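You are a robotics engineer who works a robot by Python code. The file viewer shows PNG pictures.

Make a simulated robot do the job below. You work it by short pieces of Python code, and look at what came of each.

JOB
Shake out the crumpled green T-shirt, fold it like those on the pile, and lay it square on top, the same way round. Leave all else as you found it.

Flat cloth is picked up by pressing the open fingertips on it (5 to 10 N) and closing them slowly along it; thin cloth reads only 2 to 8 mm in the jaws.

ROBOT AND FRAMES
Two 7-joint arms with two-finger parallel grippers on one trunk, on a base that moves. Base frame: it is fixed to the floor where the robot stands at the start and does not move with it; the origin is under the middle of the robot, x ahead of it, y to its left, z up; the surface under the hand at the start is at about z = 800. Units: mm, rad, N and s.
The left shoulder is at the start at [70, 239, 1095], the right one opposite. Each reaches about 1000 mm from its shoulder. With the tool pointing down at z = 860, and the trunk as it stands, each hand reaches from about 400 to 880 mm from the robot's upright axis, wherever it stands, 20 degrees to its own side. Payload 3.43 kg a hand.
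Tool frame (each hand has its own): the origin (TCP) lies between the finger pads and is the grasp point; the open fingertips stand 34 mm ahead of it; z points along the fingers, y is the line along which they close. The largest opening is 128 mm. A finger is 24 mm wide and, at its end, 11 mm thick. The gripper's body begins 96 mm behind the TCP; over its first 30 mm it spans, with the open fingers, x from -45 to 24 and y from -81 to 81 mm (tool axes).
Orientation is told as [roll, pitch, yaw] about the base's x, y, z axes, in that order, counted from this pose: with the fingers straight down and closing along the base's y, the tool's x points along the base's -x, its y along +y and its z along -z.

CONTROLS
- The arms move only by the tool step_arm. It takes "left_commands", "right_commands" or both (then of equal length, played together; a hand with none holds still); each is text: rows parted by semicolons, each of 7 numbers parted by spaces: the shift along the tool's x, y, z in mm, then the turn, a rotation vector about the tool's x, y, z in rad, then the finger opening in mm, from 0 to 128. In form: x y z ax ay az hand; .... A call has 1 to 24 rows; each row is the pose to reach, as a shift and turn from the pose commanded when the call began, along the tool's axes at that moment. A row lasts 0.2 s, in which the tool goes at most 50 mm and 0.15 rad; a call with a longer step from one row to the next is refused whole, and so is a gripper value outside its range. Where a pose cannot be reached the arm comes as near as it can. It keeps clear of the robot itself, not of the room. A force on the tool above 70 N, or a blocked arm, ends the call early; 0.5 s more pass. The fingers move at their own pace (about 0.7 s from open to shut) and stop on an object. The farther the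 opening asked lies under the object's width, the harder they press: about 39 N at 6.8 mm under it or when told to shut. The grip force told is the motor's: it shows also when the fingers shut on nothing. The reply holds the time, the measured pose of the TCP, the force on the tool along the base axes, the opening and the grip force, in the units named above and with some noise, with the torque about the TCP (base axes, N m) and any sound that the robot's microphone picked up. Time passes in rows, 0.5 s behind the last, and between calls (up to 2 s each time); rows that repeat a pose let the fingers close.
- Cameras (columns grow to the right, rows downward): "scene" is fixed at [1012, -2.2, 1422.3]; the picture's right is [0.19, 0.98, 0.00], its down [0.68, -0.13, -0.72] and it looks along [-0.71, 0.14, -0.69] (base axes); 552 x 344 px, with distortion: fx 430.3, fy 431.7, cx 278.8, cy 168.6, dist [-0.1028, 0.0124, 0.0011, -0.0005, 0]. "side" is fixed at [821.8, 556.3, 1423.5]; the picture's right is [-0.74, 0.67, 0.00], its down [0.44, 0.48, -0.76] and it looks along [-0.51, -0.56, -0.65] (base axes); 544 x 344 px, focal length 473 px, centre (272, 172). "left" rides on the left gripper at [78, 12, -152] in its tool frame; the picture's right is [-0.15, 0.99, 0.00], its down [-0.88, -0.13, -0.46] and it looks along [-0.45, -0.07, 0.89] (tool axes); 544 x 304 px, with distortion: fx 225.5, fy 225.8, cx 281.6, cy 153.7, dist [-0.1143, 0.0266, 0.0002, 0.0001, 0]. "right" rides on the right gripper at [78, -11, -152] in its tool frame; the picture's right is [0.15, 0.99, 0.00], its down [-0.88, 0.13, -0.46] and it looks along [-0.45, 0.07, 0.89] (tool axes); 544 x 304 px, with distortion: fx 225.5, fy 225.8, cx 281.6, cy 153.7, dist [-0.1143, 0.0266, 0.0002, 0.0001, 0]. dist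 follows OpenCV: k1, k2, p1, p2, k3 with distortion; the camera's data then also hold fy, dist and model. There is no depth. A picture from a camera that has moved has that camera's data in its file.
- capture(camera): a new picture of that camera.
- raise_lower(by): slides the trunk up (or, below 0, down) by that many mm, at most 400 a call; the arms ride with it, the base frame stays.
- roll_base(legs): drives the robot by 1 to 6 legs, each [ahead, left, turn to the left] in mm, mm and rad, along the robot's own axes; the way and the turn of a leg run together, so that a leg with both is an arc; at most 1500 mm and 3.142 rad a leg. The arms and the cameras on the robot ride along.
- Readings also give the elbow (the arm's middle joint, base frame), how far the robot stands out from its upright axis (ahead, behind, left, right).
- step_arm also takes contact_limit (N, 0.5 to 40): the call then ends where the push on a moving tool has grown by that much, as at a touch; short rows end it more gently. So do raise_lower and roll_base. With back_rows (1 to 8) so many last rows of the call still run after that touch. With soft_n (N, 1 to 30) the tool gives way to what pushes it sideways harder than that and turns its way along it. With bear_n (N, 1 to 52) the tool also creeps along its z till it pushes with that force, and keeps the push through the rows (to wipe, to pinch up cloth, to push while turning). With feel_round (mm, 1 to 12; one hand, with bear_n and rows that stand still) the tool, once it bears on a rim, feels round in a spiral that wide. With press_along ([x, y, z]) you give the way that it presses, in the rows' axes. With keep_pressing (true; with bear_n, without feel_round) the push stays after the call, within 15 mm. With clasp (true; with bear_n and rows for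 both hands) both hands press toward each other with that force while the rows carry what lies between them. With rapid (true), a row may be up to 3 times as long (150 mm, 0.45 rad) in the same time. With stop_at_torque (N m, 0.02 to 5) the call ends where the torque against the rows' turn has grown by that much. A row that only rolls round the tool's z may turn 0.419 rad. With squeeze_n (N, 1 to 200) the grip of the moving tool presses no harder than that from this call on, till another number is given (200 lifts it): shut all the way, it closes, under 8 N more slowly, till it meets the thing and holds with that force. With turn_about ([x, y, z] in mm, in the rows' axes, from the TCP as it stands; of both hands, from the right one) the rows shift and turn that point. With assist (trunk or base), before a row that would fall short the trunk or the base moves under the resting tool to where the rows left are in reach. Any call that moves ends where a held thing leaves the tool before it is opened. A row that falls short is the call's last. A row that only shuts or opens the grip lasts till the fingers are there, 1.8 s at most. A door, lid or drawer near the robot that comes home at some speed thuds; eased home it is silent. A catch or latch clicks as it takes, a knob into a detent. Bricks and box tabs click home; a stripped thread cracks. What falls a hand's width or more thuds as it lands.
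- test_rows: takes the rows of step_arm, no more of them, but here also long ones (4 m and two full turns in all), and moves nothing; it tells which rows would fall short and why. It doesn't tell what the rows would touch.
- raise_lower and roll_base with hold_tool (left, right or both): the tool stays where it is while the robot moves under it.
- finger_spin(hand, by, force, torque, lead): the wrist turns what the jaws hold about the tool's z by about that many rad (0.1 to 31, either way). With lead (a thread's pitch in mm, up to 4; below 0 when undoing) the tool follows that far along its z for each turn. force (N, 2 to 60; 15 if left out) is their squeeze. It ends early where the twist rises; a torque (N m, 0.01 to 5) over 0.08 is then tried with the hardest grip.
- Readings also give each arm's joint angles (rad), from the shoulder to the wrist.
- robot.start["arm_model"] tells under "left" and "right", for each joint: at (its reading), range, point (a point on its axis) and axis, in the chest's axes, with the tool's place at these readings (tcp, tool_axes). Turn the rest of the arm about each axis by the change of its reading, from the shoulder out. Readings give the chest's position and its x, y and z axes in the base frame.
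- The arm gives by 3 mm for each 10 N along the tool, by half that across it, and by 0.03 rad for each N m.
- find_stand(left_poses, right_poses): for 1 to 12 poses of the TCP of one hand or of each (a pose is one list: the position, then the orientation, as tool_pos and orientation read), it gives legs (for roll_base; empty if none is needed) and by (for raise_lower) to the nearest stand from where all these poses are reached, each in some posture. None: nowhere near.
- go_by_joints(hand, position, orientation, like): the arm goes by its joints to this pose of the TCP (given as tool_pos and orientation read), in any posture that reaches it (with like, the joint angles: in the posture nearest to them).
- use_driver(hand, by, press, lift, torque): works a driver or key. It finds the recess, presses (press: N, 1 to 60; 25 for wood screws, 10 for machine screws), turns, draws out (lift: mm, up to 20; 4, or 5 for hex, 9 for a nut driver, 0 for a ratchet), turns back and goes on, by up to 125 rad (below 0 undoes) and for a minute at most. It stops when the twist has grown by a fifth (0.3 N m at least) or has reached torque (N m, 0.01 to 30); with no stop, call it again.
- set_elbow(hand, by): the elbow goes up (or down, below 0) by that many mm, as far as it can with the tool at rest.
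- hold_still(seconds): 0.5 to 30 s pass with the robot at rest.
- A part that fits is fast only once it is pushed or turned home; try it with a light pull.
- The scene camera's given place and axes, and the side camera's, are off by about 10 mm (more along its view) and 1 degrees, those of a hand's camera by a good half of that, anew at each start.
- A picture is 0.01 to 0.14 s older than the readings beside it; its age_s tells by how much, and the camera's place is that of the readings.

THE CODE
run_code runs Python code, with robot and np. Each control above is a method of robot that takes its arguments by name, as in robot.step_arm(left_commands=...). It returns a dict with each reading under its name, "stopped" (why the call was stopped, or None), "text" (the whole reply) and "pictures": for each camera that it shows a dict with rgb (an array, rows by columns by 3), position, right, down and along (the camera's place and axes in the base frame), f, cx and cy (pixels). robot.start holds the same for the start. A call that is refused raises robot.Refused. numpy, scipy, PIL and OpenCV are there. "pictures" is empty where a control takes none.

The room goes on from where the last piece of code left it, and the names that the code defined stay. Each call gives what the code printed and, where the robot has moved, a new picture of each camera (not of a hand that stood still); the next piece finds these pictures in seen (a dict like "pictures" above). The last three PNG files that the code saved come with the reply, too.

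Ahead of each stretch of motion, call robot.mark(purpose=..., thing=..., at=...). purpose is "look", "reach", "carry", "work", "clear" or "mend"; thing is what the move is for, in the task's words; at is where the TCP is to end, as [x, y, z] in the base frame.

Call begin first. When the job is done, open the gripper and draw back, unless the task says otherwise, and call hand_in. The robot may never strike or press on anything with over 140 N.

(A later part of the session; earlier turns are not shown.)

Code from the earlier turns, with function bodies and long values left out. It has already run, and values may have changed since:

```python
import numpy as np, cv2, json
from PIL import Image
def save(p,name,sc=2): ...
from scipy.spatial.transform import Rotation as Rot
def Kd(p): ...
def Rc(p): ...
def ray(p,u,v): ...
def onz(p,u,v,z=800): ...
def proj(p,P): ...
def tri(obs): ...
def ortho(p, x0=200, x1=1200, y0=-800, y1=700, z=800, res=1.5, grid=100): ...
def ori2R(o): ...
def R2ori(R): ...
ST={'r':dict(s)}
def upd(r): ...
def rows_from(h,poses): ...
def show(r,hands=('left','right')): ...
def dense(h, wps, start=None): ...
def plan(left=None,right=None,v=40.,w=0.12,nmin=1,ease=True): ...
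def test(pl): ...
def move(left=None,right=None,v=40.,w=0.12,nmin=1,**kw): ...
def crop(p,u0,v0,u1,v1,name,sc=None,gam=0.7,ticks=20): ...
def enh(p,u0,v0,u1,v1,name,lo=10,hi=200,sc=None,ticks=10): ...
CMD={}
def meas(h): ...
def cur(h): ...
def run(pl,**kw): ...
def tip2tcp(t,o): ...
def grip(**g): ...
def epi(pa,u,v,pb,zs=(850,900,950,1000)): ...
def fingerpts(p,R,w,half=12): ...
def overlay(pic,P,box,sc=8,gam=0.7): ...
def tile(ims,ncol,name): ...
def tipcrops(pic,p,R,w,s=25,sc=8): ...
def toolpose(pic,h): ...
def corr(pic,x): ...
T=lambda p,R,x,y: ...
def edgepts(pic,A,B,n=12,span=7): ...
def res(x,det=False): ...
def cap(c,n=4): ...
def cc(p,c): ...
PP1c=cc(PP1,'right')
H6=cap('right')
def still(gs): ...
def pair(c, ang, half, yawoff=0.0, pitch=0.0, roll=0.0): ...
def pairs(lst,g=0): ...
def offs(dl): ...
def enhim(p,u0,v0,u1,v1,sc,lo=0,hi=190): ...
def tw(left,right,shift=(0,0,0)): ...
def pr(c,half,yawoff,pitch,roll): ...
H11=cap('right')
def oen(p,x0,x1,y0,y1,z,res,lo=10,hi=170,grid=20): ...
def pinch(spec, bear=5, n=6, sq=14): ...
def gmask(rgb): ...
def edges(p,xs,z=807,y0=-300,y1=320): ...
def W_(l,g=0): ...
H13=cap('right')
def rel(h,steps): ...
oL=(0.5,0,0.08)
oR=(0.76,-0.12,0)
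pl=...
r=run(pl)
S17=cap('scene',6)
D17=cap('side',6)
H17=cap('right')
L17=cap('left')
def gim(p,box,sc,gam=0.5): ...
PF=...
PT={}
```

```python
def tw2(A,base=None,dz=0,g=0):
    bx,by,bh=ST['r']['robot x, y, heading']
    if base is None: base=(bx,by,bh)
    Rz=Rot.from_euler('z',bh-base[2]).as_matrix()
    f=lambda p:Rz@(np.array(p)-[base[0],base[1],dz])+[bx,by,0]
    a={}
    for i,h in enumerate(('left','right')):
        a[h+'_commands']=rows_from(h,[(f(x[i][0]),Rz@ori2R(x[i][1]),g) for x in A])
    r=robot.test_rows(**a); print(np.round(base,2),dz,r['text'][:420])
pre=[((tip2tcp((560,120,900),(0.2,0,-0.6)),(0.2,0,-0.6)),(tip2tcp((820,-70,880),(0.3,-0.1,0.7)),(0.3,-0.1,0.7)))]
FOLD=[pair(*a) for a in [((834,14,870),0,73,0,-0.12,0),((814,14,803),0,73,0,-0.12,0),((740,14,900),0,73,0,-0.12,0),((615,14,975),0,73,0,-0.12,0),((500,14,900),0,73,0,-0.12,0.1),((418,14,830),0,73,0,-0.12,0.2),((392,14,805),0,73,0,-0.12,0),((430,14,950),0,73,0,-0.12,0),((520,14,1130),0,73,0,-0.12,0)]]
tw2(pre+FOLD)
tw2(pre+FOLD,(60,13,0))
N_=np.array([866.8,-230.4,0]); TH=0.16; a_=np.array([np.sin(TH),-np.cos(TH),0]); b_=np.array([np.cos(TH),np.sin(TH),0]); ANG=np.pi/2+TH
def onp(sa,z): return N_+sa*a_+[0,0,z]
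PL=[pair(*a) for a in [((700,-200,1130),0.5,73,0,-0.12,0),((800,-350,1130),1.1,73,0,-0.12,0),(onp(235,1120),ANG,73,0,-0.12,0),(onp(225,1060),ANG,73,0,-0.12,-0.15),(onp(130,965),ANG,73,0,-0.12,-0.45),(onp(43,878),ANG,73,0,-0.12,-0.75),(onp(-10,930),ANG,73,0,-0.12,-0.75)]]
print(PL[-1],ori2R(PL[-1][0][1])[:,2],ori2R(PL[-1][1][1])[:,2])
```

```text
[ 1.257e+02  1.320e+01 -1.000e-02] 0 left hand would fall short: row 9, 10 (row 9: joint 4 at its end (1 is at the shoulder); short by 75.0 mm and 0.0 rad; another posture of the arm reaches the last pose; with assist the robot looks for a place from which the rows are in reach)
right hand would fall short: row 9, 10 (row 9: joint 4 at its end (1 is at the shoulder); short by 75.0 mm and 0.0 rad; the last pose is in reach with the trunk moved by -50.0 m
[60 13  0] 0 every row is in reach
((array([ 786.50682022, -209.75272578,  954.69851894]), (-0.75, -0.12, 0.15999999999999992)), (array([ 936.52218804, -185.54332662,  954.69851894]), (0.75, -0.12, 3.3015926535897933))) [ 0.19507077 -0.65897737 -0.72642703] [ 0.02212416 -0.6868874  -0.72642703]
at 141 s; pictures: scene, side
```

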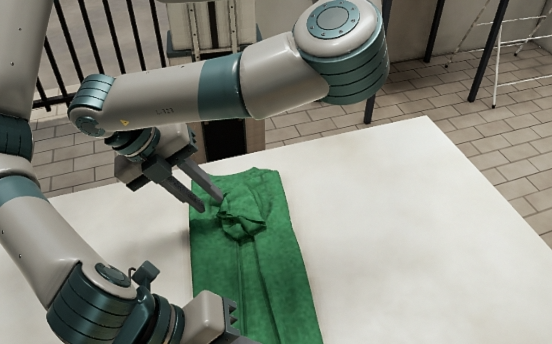

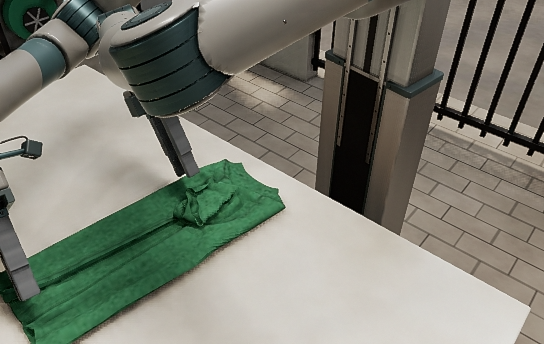

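```python
FOLD=FOLD[:7]+[pair(*a) for a in [((480,14,900),0,73,0,-0.12,0),((570,14,1020),0,73,0,-0.12,0),((640,14,1100),0,73,0,-0.12,0)]]
tw2(pre+FOLD)
def tw3(A0,A,base,dz=0):
    bx,by,bh=ST['r']['robot x, y, heading']
    Rz=Rot.from_euler('z',bh-base[2]).as_matrix()
    f=lambda p:Rz@(np.array(p)-[base[0],base[1],dz])+[bx,by,0]
    a={}
    for i,h in enumerate(('left','right')):
        a[h+'_commands']=rows_from(h,[(x[i][0],ori2R(x[i][1]),0) for x in A0]+[(f(x[i][0]),Rz@ori2R(x[i][1]),0) for x in A])
    r=robot.test_rows(**a); print(np.round(base,2),dz,r['text'][:520])
A0=pre+[pair((700,14,1000),0,73,0,-0.12,0),pair((640,14,1100),0,73,0,-0.12,0)]
for base in [(270,-250,0.15),(300,-200,0.15),(300,-300,0.15),(330,-250,0.15),(300,-250,0.0)]:
    PLx=[pair(*a) for a in [(onp(150,1130)-[80,0,0],0.9,73,0,-0.12,0),(onp(235,1120),ANG,73,0,-0.12,0),(onp(225,1060),ANG,73,0,-0.12,-0.15),(onp(130,965),ANG,73,0,-0.12,-0.45),(onp(43,878),ANG,73,0,-0.12,-0.75),(onp(-10,930),ANG,73,0,-0.12,-0.75)]]
    tw3(A0,PLx,base)
```

```text
[ 1.257e+02  1.320e+01 -1.000e-02] 0 every row is in reach
[ 2.7e+02 -2.5e+02  1.5e-01] 0 left hand would fall short: row 5 (row 5: joint 2 at its end (1 is at the shoulder); short by 10.0 mm and 0.052 rad; another posture of the arm reaches the last pose; with assist the robot looks for a place from which the rows are in reach)
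right hand would fall short: row 8, 9 (row 8: the arm would meet the other arm; short by 43.0 mm and 1.99 rad; another posture of the arm reaches the last pose; with assist the robot looks for a place from which the rows are in reach)
[ 3.0e+02 -2.0e+02  1.5e-01] 0 left hand would fall short: row 5, 6 (row 5: joint 2 at its end (1 is at the shoulder); short by 51.0 mm and 0.244 rad; another posture of the arm reaches the last pose; with assist the robot looks for a place from which the rows are in reach)
right hand would fall short: row 8, 9 (row 8: the arm would meet the other arm; short by 43.0 mm and 1.99 rad; another posture of the arm reaches the last pose; with assist the robot looks for a place from which the rows are in reach)
[ 3.0e+02 -3.0e+02  1.5e-01] 0 right hand would fall short: row 8, 9 (row 8: the arm would meet the other arm; short by 43.0 mm and 1.99 rad; another posture of the arm reaches the last pose; with assist the robot looks for a place from which the rows are in reach)
[ 3.3e+02 -2.5e+02  1.5e-01] 0 right hand would fall short: row 8, 9 (row 8: the arm would meet the other arm; short by 43.0 mm and 1.99 rad; another posture of the arm reaches the last pose; with assist the robot looks for a place from which the rows are in reach)
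[ 300. -250.    0.] 0 right hand would fall short: row 5, 6, 7, 8, 9 (row 5: joint 3, 7 at its end (1 is at the shoulder); short by 16.0 mm and 0.855 rad; the last pose is in reach with the trunk moved by -100.0 mm; with assist the robot looks for a place from which the rows are in reach)
at 141 s; pictures: scene, side
```

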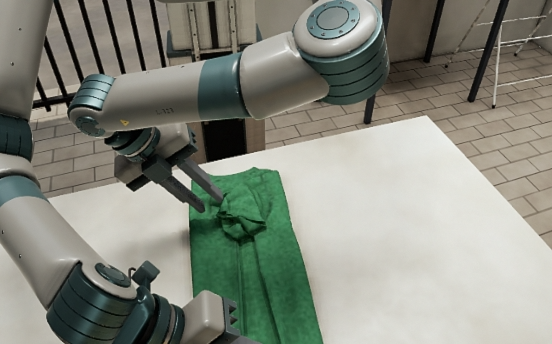

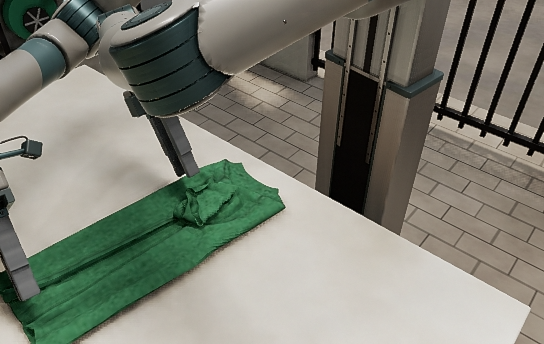

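```python
l,rr=pair((834,14,860),0,72,0,-0.12,0)
pl=plan(left=[(tip2tcp((520,-10,905),(0.35,0,-0.1)),(0.35,0,-0.1),36),(tip2tcp((660,110,905),(0.1,-0.05,-0.9)),(0.1,-0.05,-0.9),44),(l[0],l[1],44)],
        right=[(tip2tcp((815,-25,885),(0.55,-0.12,0.15)),(0.55,-0.12,0.15),32),(tip2tcp((828,-65,885),(0.2,-0.12,0.9)),(0.2,-0.12,0.9),44),(rr[0],rr[1],44)],v=42,w=0.13)
test(pl)
robot.mark(purpose="reach",thing="hem of the green T-shirt",at=[float(x) for x in l[0]])
r=run(pl); show(r)
S18=cap('scene',6);D18=cap('side',6);H18=cap('right');L18=cap('left')
Image.fromarray(np.hstack([ortho(L18,720,920,-110,150,z=810,res=0.48,grid=20),ortho(H18,720,920,-110,150,z=810,res=0.48,grid=20)])).save('a.png')
Image.fromarray(np.hstack([ortho(S18,340,640,-110,150,z=808,res=0.48,grid=20),ortho(D18,340,640,-110,150,z=808,res=0.48,grid=20)])).save('b.png')
```

```text
15 rows: every row is in reach
t 144.5 stopped None
  left [832.9, 89.9, 888.7] [0.001, -0.117, -1.572] F [-0.5, -0.7, -0.4] w 44.1 g 0.1 elb [609.4, 346.7, 1245.0]
  right [833.1, -62.2, 892.9] [-0.007, -0.125, 1.567] F [0.1, 0.9, 0.4] w 44.2 g 0.0 elb [579.9, -319.2, 1150.0]
  > left joints allow a turn about the tool's z of: [2.269, -3.665]
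  > right joints allow a turn about the tool's z of: [4.363, -2.269]
at 144 s; pictures: scene, right, left, side, a.png, b.png
```

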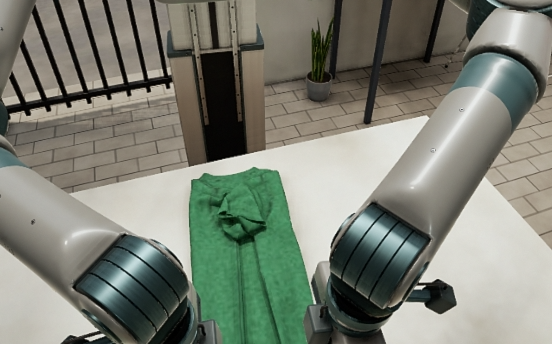

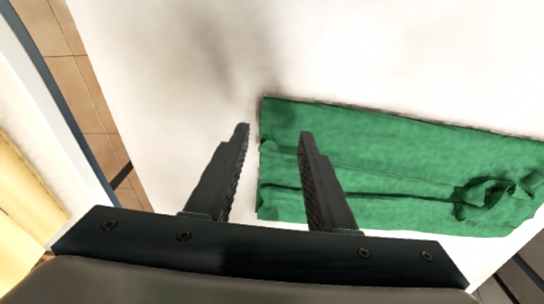

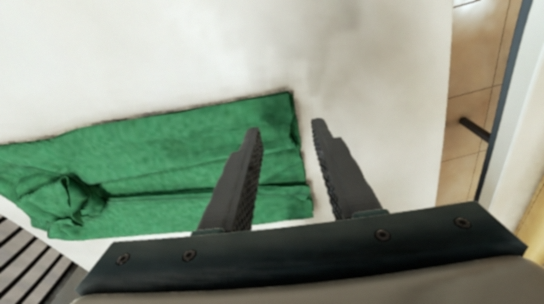

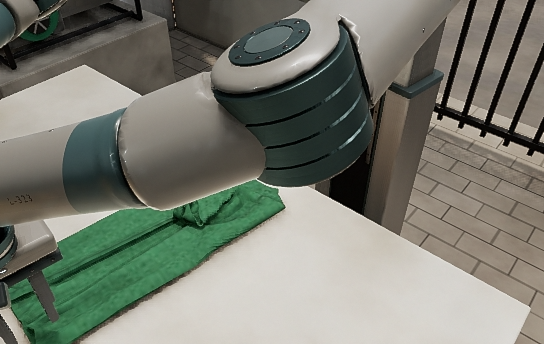

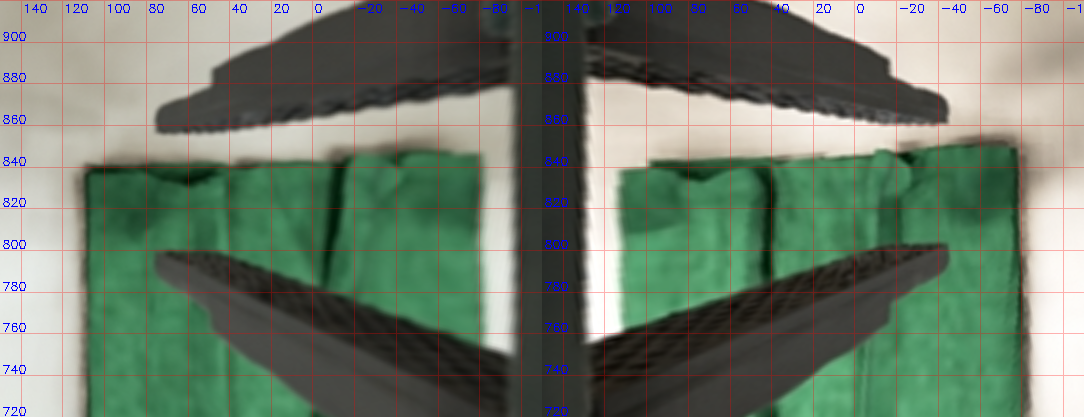

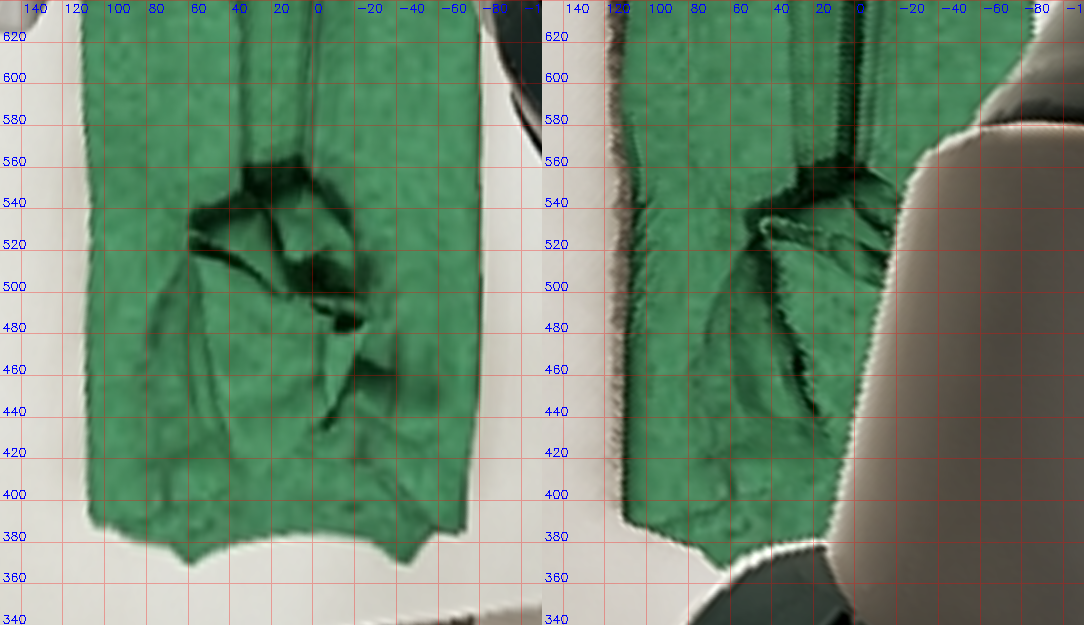

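```python
oL=(0,-0.12,-np.pi/2); oR=(0,-0.12,np.pi/2)
tL=np.array([833,86,808.]); tR=np.array([840,-54,806.])
robot.mark(purpose="reach",thing="hem of the green T-shirt",at=[float(x) for x in tip2tcp(tL,oL)])
r=run(plan(left=W_([(tL,oL)],42),right=W_([(tR,oR)],42),v=20)); show(r)
r=pinch({'left':(42,-1),'right':(42,1)},bear=6,sq=12)
H19=cap('right');L19=cap('left'); tile([enhim(L19,200,40,380,220,3),enhim(H19,200,40,380,220,3)],2,'b.png')
def tip(h):
    p,R=meas(h); return p+34*R[:,2]
print(tip('left'),tip('right'))
```

```text
t 145.8 stopped None
  left [834.1, 89.0, 838.6] [-0.004, -0.115, -1.571] F [-0.3, 1.2, 3.9] w 42.7 g 0.6 elb [604.8, 330.8, 1209.1]
  right [838.7, -57.7, 839.4] [-0.007, -0.125, 1.567] F [0.2, -0.8, 3.8] w 42.5 g 0.0 elb [573.2, -297.4, 1131.0]
  > left joints allow a turn about the tool's z of: [2.094, -3.84]
  > right joints allow a turn about the tool's z of: [4.363, -2.094]
t 146.7 stopped None
  left [834.0, 89.2, 838.3] [-0.005, -0.116, -1.57] F [-0.9, -0.8, 6.6] w 42.8 g 0.5 elb [605.4, 327.4, 1211.9]
  right [839.0, -57.8, 839.2] [-0.004, -0.124, 1.568] F [-0.7, 0.7, 5.5] w 42.2 g 0.4 elb [573.7, -295.6, 1127.5]
  > left joints allow a turn about the tool's z of: [2.094, -3.84]
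  > right joints allow a turn about the tool's z of: [4.363, -2.094]
t 149.5 stopped None
  left [814.5, 88.7, 838.6] [-0.008, -0.114, -1.568] F [-1.7, 0.3, 7.0] w 4.0 g 38.4 elb [601.7, 341.7, 1214.2]
  right [818.3, -57.0, 838.8] [-0.002, -0.122, 1.572] F [0.1, -0.8, 5.0] w 4.0 g 26.0 elb [567.7, -311.7, 1119.6]
  > left joints allow a turn about the tool's z of: [2.269, -3.665]
  > right joints allow a turn about the tool's z of: [4.363, -2.269]
[814.23881871  84.83176825 804.82177377] [818.36301946 -52.86221157 805.05278181]
at 149 s; pictures: scene, right, left, side, b.png
```

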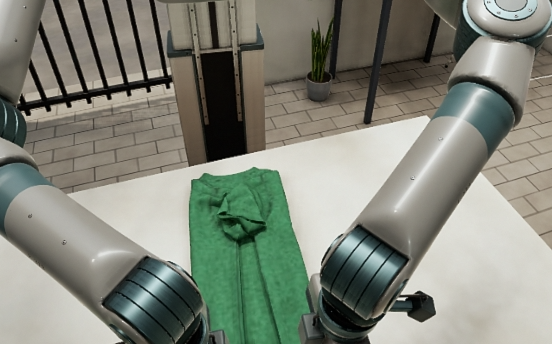

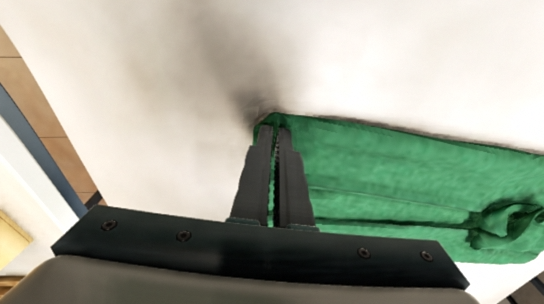

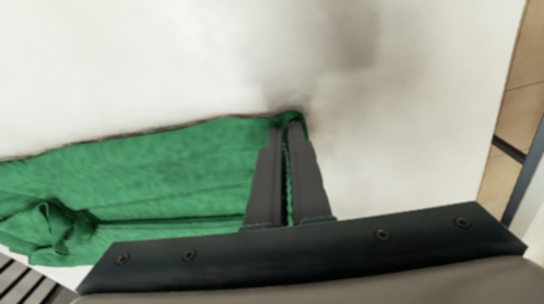

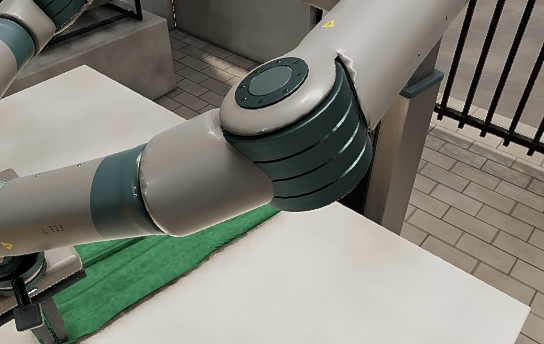

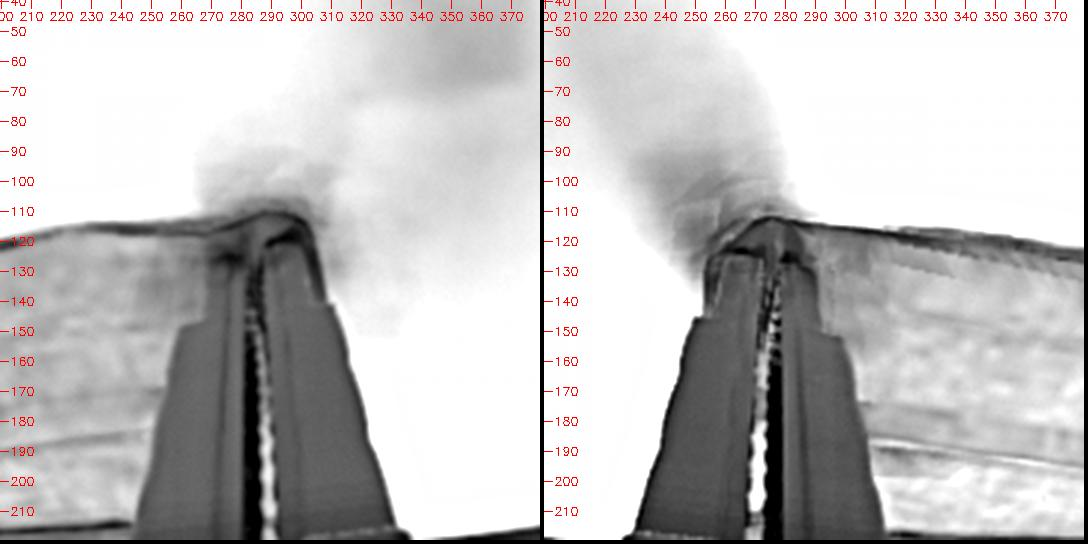

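```python
def pw(lst,g=0,dxl=-2,dxr=2,yl=85,yr=-54,pit=-0.12):
    L=[];R=[]
    for x,z,ro in lst:
        oL=(ro,pit,-np.pi/2); oR=(-ro,pit,np.pi/2)
        L.append((tip2tcp((x+dxl,yl,z),oL),oL,g)); R.append((tip2tcp((x+dxr,yr,z),oR),oR,g))
    return dict(left=L,right=R)
A=pw([(790,845,-0.1),(715,915,-0.1),(625,980,0),(520,910,0.12),(455,858,0.2),(420,836,0.22)])
pl=plan(**A,v=32); test(pl)
robot.mark(purpose="work",thing="green T-shirt (fold the hem up to the shoulders)",at=[float(x) for x in A['left'][-1][0]])
r=run(pl); show(r)
S20=cap('scene',6);D20=cap('side',6);H20=cap('right');L20=cap('left')
Image.fromarray(np.hstack([ortho(S20,320,680,-110,150,z=815,res=0.48,grid=20),ortho(D20,320,680,-110,150,z=815,res=0.48,grid=20)])).save('b.png')
crop(S20,150,130,340,300,'a.png')
```

```text
18 rows: every row is in reach
t 153.8 stopped None
  left [410.0, 91.2, 859.9] [0.222, -0.12, -1.576] F [0.0, 0.0, -0.7] w 4.4 g 13.4 elb [551.6, 390.7, 1130.1]
  right [415.6, -58.2, 865.8] [-0.218, -0.122, 1.571] F [0.1, 1.2, -0.4] w 4.1 g 12.4 elb [442.4, -404.0, 1018.2]
  > left joints allow a turn about the tool's z of: [4.189, -4.189]
  > right joints allow a turn about the tool's z of: [3.316, -4.189]
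at 154 s; pictures: scene, right, left, side, b.png, a.png
```

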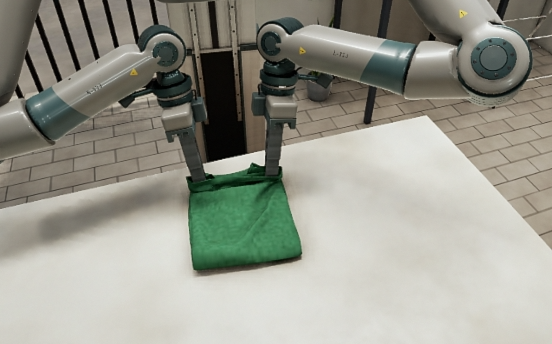

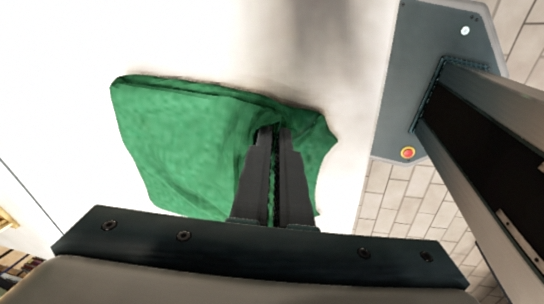

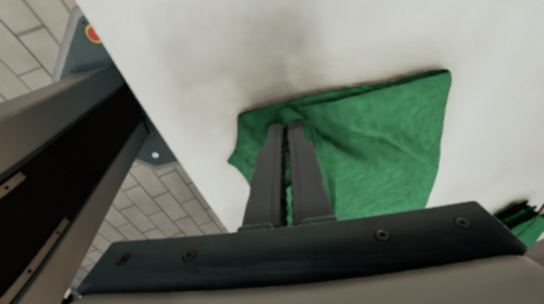

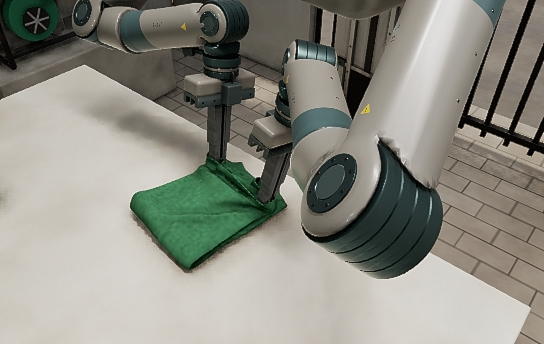

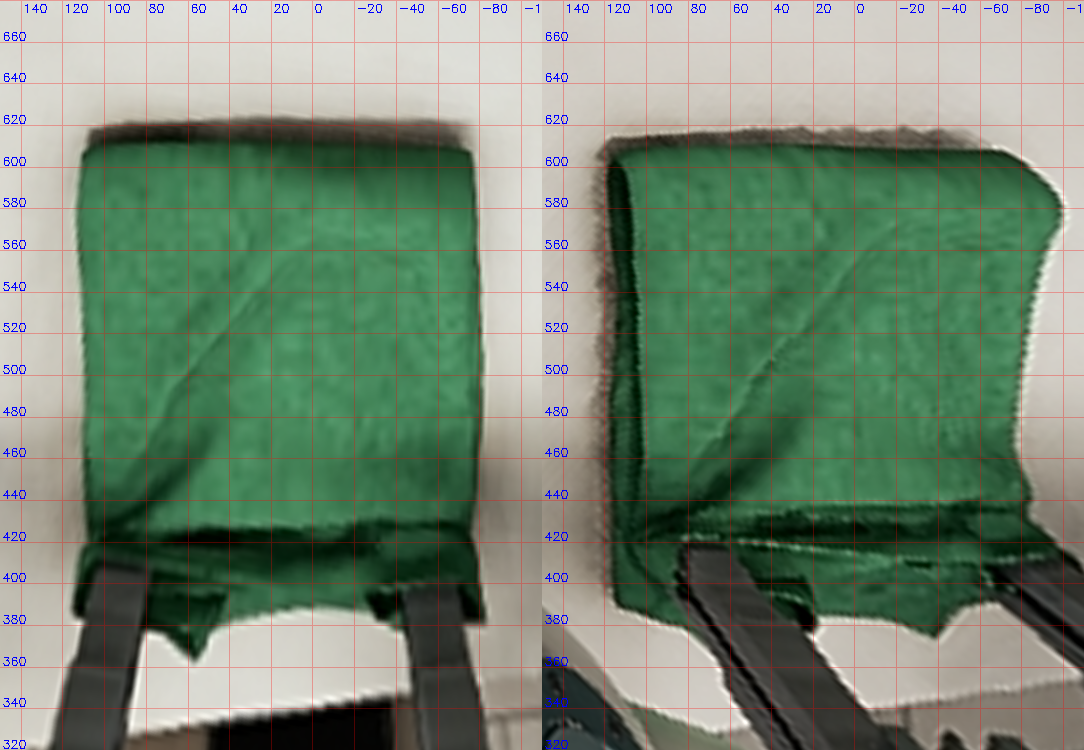

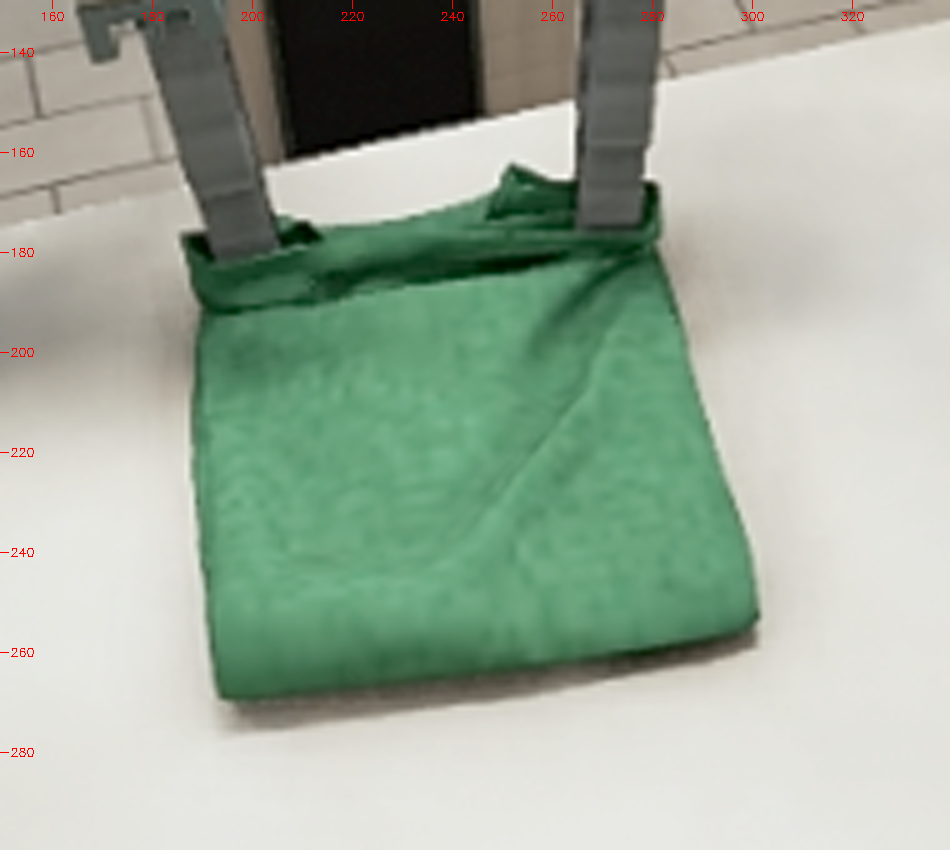

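```python
robot.mark(purpose="clear",thing="hem of the green T-shirt",at=[385,90,880])
print(tip('left'),tip('right'))
pl={'left':rel('left',[((-4,0,0),14),((-12,0,2),30),((-22,0,3),44),((-34,0,6),44),((-40,0,20),44)]),'right':rel('right',[((-4,0,-4),14),((-12,0,-5),30),((-22,0,-4),44),((-36,0,0),44),((-42,0,15),44)])}
test(pl); r=run(pl); show(r); print(tip('left'),tip('right'))
S21=cap('scene',6);D21=cap('side',6);H21=cap('right');L21=cap('left')
Image.fromarray(np.hstack([ortho(H21,320,680,-110,150,z=815,res=0.48,grid=20),ortho(L21,320,680,-110,150,z=815,res=0.48,grid=20)])).save('b.png')
crop(S21,150,130,340,300,'a.png');crop(D21,120,130,310,290,'c.png')
```

```text
[417.46539178  87.19077038 826.97289865] [422.95260841 -54.15871622 832.85144654]
5 rows: left hand would fall short: row 1, 2, 3, 4, 5 (row 1: joint 4 at its end (1 is at the shoulder); short by 4.0 mm and 0.0 rad; the last pose is in reach with the trunk moved by 50.0 mm; with assist the robot looks for a place from which the rows are in reach)
right hand would fall short: row 3, 4, 5 (row 3: joint 4 at its end (1 is at the shoulder); short by 6.0 mm and 0.0 rad; the last pose is in reach with the trunk moved by 50.0 mm; with assist the robot looks for a place from which the rows are in reach)
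t 154.7 stopped None
  left [409.6, 91.4, 859.8] [0.223, -0.12, -1.576] F [-0.2, 0.4, 0.4] w 14.2 g 0.0 elb [552.2, 392.2, 1129.7]
  right [409.7, -56.6, 862.6] [-0.218, -0.122, 1.571] F [0.2, -0.1, 0.4] w 14.3 g 0.0 elb [439.6, -406.1, 1019.0]
  > left hand out of reach, approached as far as the arm can: row 1 (row 1: joint 4 at its end (1 is at the shoulder); short by 5.0 mm and 0.0 rad)
  > left joints allow a turn about the tool's z of: [4.189, -4.189]
  > right joints allow a turn about the tool's z of: [3.491, -4.189]
[417.09855786  87.39149597 826.88034743] [417.05260841 -52.55871622 829.65144654]
at 155 s; pictures: scene, right, left, side, b.png, a.png, c.png
```

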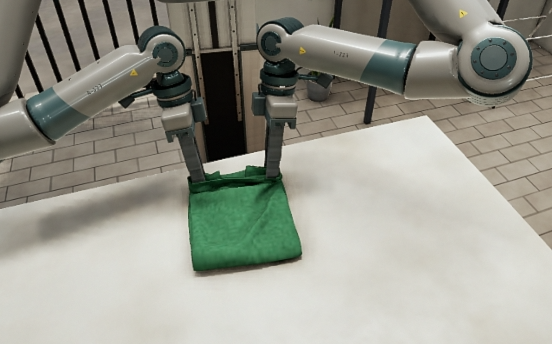

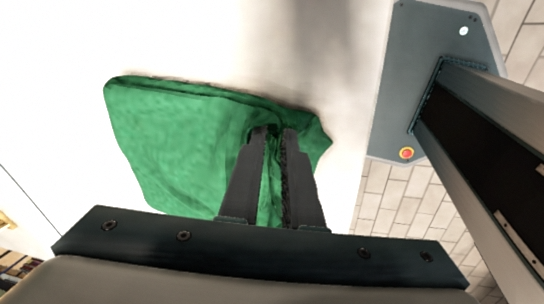

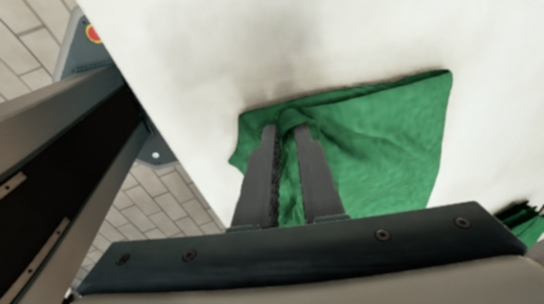

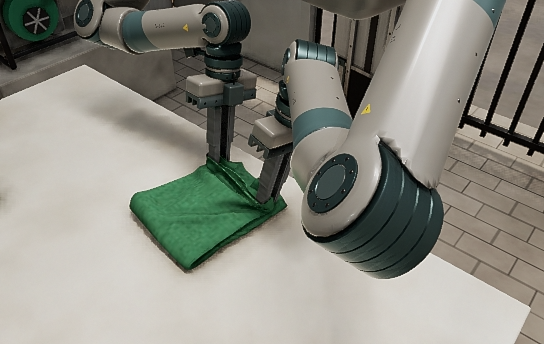

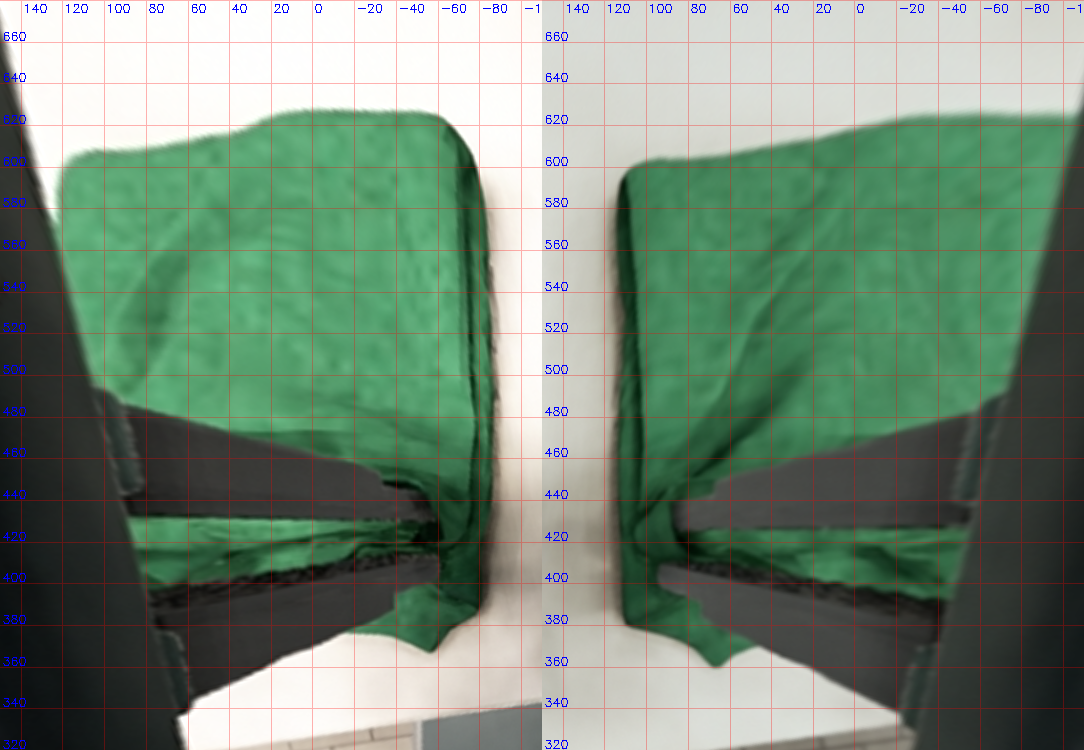

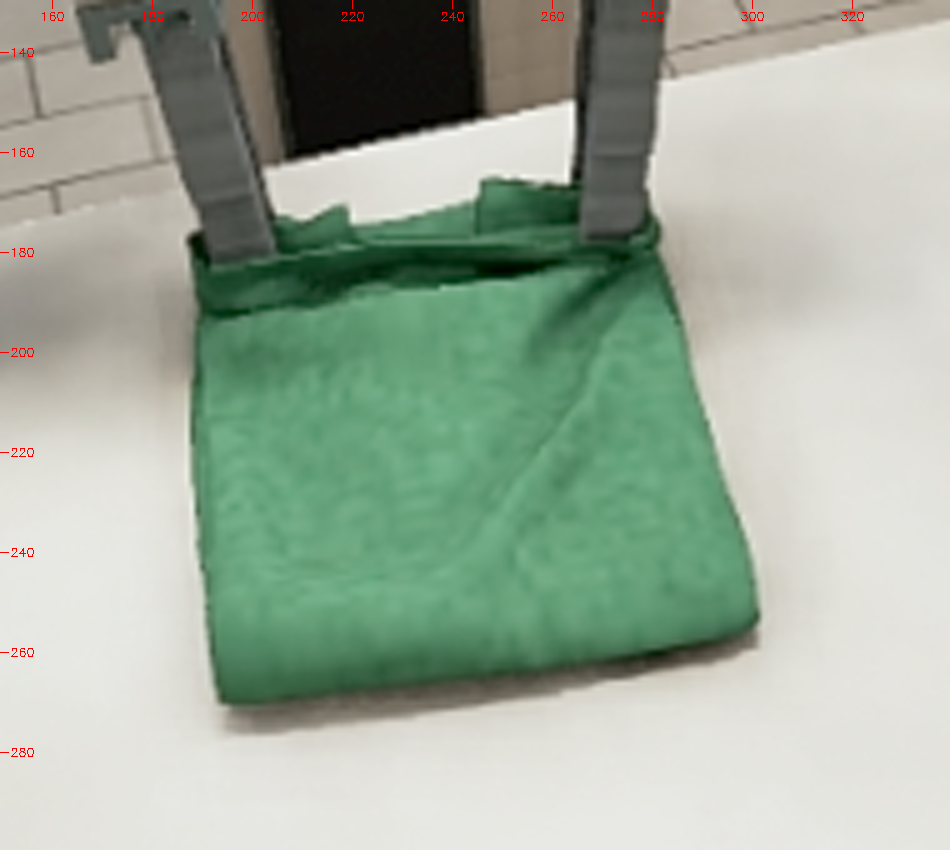

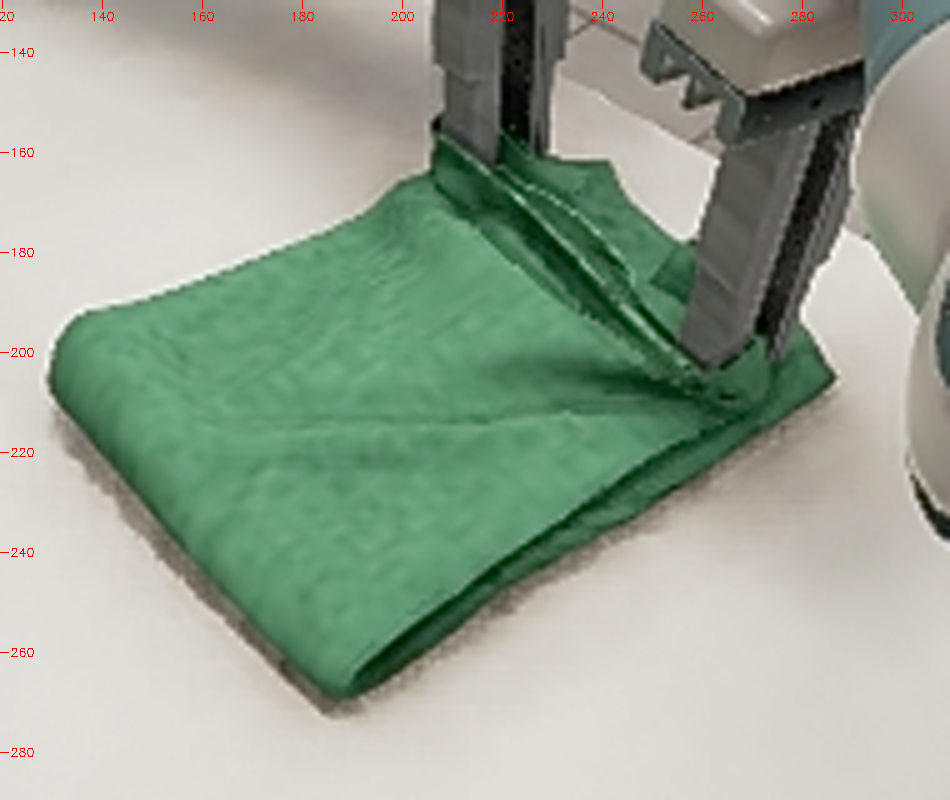

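```python
CMD.clear()
def pw2(lst,yl=86,yr=-53,pit=-0.12):
    L=[];R=[]
    for x,z,ro,g in lst:
        oL=(ro,pit,-np.pi/2); oR=(-ro,pit,np.pi/2)
        L.append((tip2tcp((x,yl,z),oL),oL,g)); R.append((tip2tcp((x,yr,z),oR),oR,g))
    return dict(left=L,right=R)
A=pw2([(410,832,0.13,30),(398,838,0.03,42),(388,852,-0.05,44)])
pl=plan(**A,v=12,w=0.06); r=test(pl)
if 'every row' in r['text']:
    robot.mark(purpose="clear",thing="hem of the green T-shirt",at=[390,90,886])
    r=run(pl); show(r); print(tip('left'),tip('right'))
    S21=cap('scene',6);D21=cap('side',6);H21=cap('right');L21=cap('left')
    Image.fromarray(np.hstack([ortho(H21,320,680,-110,150,z=815,res=0.48,grid=20),ortho(L21,320,680,-110,150,z=815,res=0.48,grid=20)])).save('b.png')
    crop(S21,150,130,340,300,'a.png');crop(D21,120,130,310,290,'c.png')
```

```text
6 rows: every row is in reach
t 156.8 stopped None
  left [389.3, 87.2, 888.1] [-0.044, -0.118, -1.567] F [-0.3, -0.9, 0.0] w 43.3 g 0.2 elb [566.4, 402.1, 1168.2]
  right [387.8, -57.5, 884.3] [0.046, -0.124, 1.568] F [-0.4, 0.8, 0.1] w 43.5 g 0.1 elb [454.3, -410.1, 1029.8]
  > left joints allow a turn about the tool's z of: [4.189, -2.967]
  > right joints allow a turn about the tool's z of: [2.967, -4.189]
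[387.81967424  83.19552938 854.36911133] [386.2483043  -53.29488874 850.59674675]
at 157 s; pictures: scene, right, left, side, b.png, a.png, c.png
```

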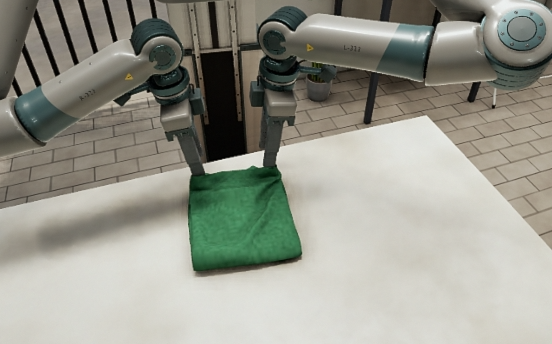

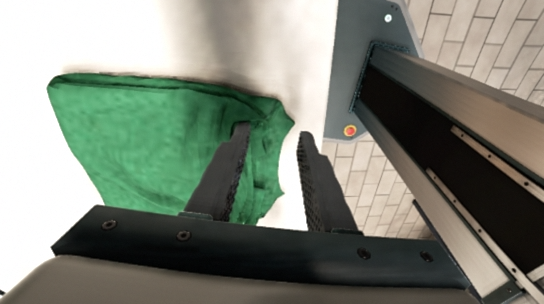

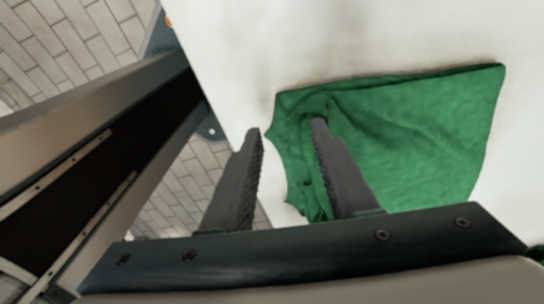

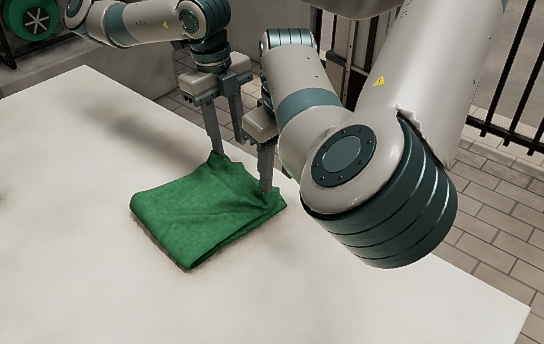

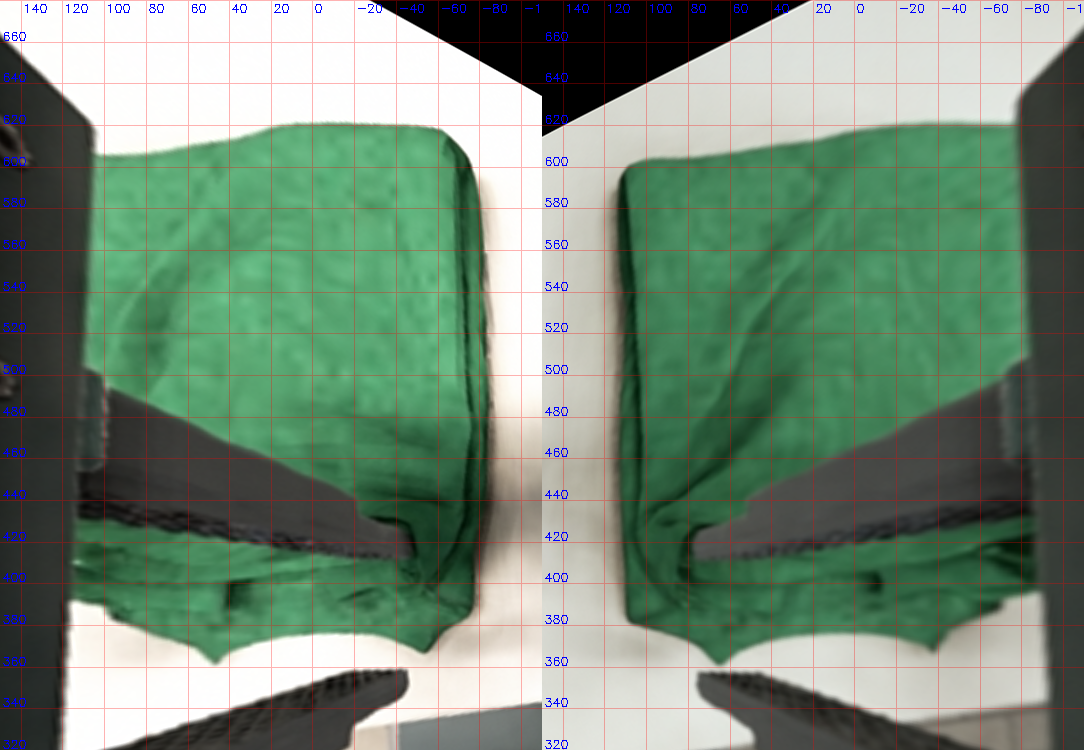

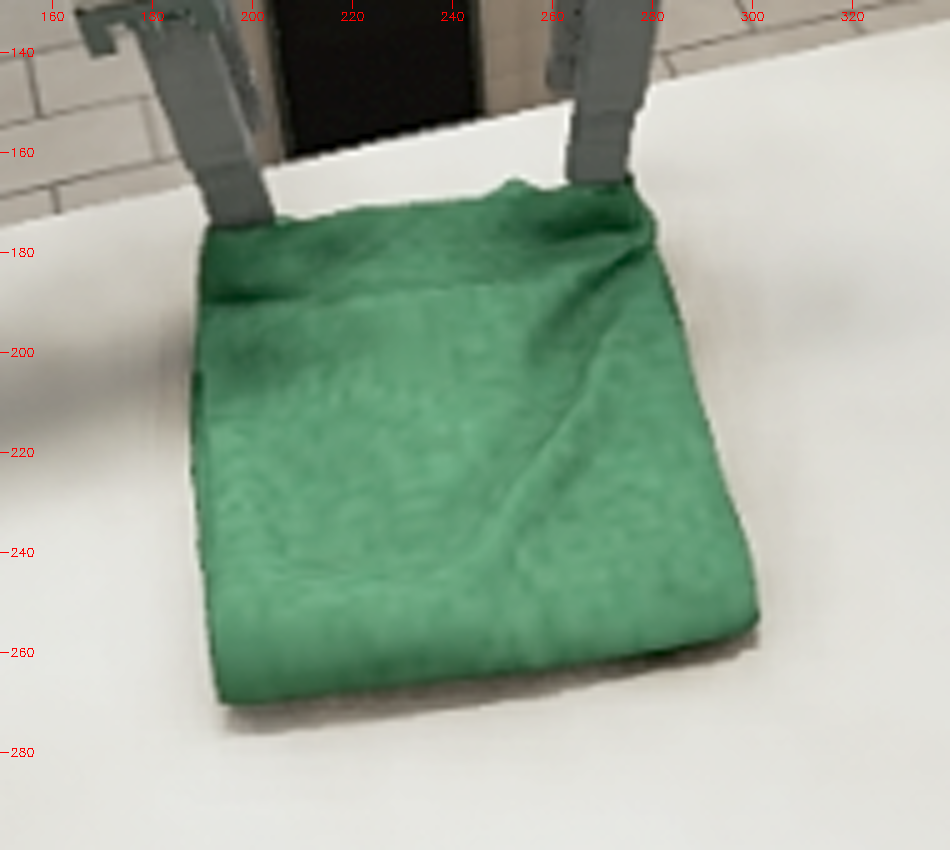

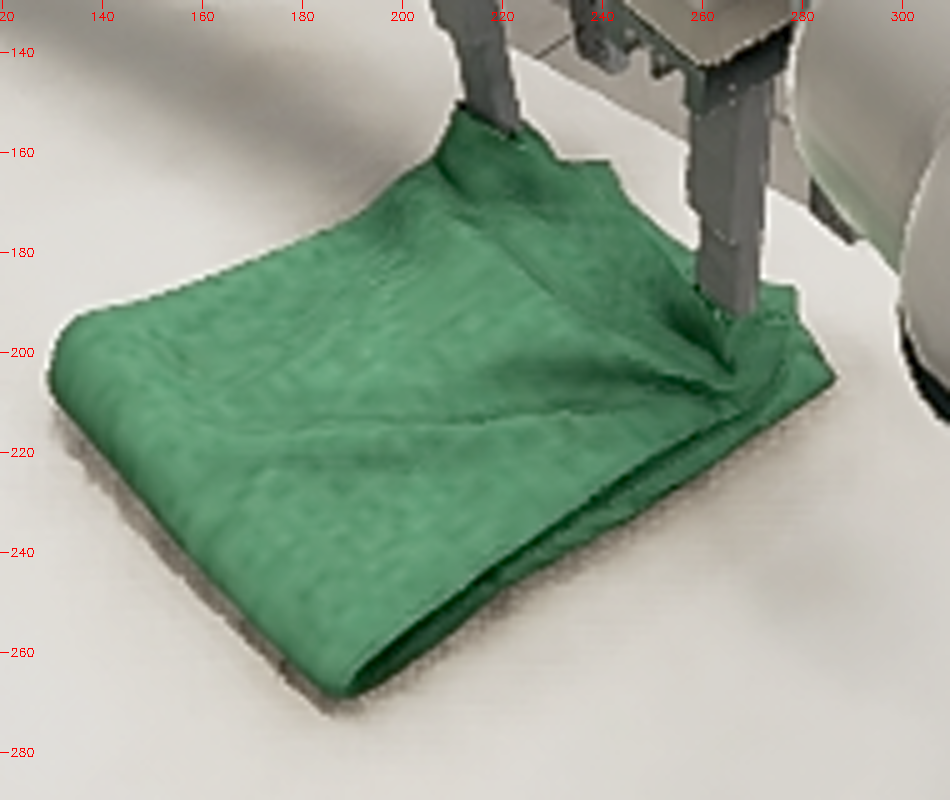

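```python
A=pw2([(385,874,-0.13,46)])
pl=plan(**A,v=12,w=0.06); r=test(pl)
if 'every row' in r['text']:
    r=run(pl); show(r); print(tip('left'),tip('right'))
    S21=cap('scene',6);D21=cap('side',6);H21=cap('right');L21=cap('left')
    Image.fromarray(np.hstack([ortho(H21,340,520,-110,150,z=815,res=0.48,grid=20),ortho(L21,340,520,-110,150,z=815,res=0.48,grid=20)])).save('b.png')
    tile([enhim(H21,200,60,340,230,4,10,170),enhim(L21,230,60,370,230,4,10,140)],2,'a.png');crop(D21,120,130,310,290,'c.png')
```

```text
2 rows: every row is in reach
t 158.8 stopped None
  left [390.0, 88.3, 910.6] [-0.124, -0.115, -1.567] F [0.5, 0.7, -0.4] w 46.4 g 0.1 elb [573.2, 410.4, 1192.1]
  right [389.7, -58.6, 906.7] [0.128, -0.125, 1.572] F [-0.3, -0.2, 0.3] w 46.4 g 0.0 elb [479.0, -406.9, 1052.4]
  > left joints allow a turn about the tool's z of: [4.014, -2.793]
  > right joints allow a turn about the tool's z of: [2.793, -4.014]
[385.80952339  84.41263166 877.08391024] [385.35481672 -54.40096422 873.24125704]
at 159 s; pictures: scene, right, left, side, b.png, a.png, c.png
```

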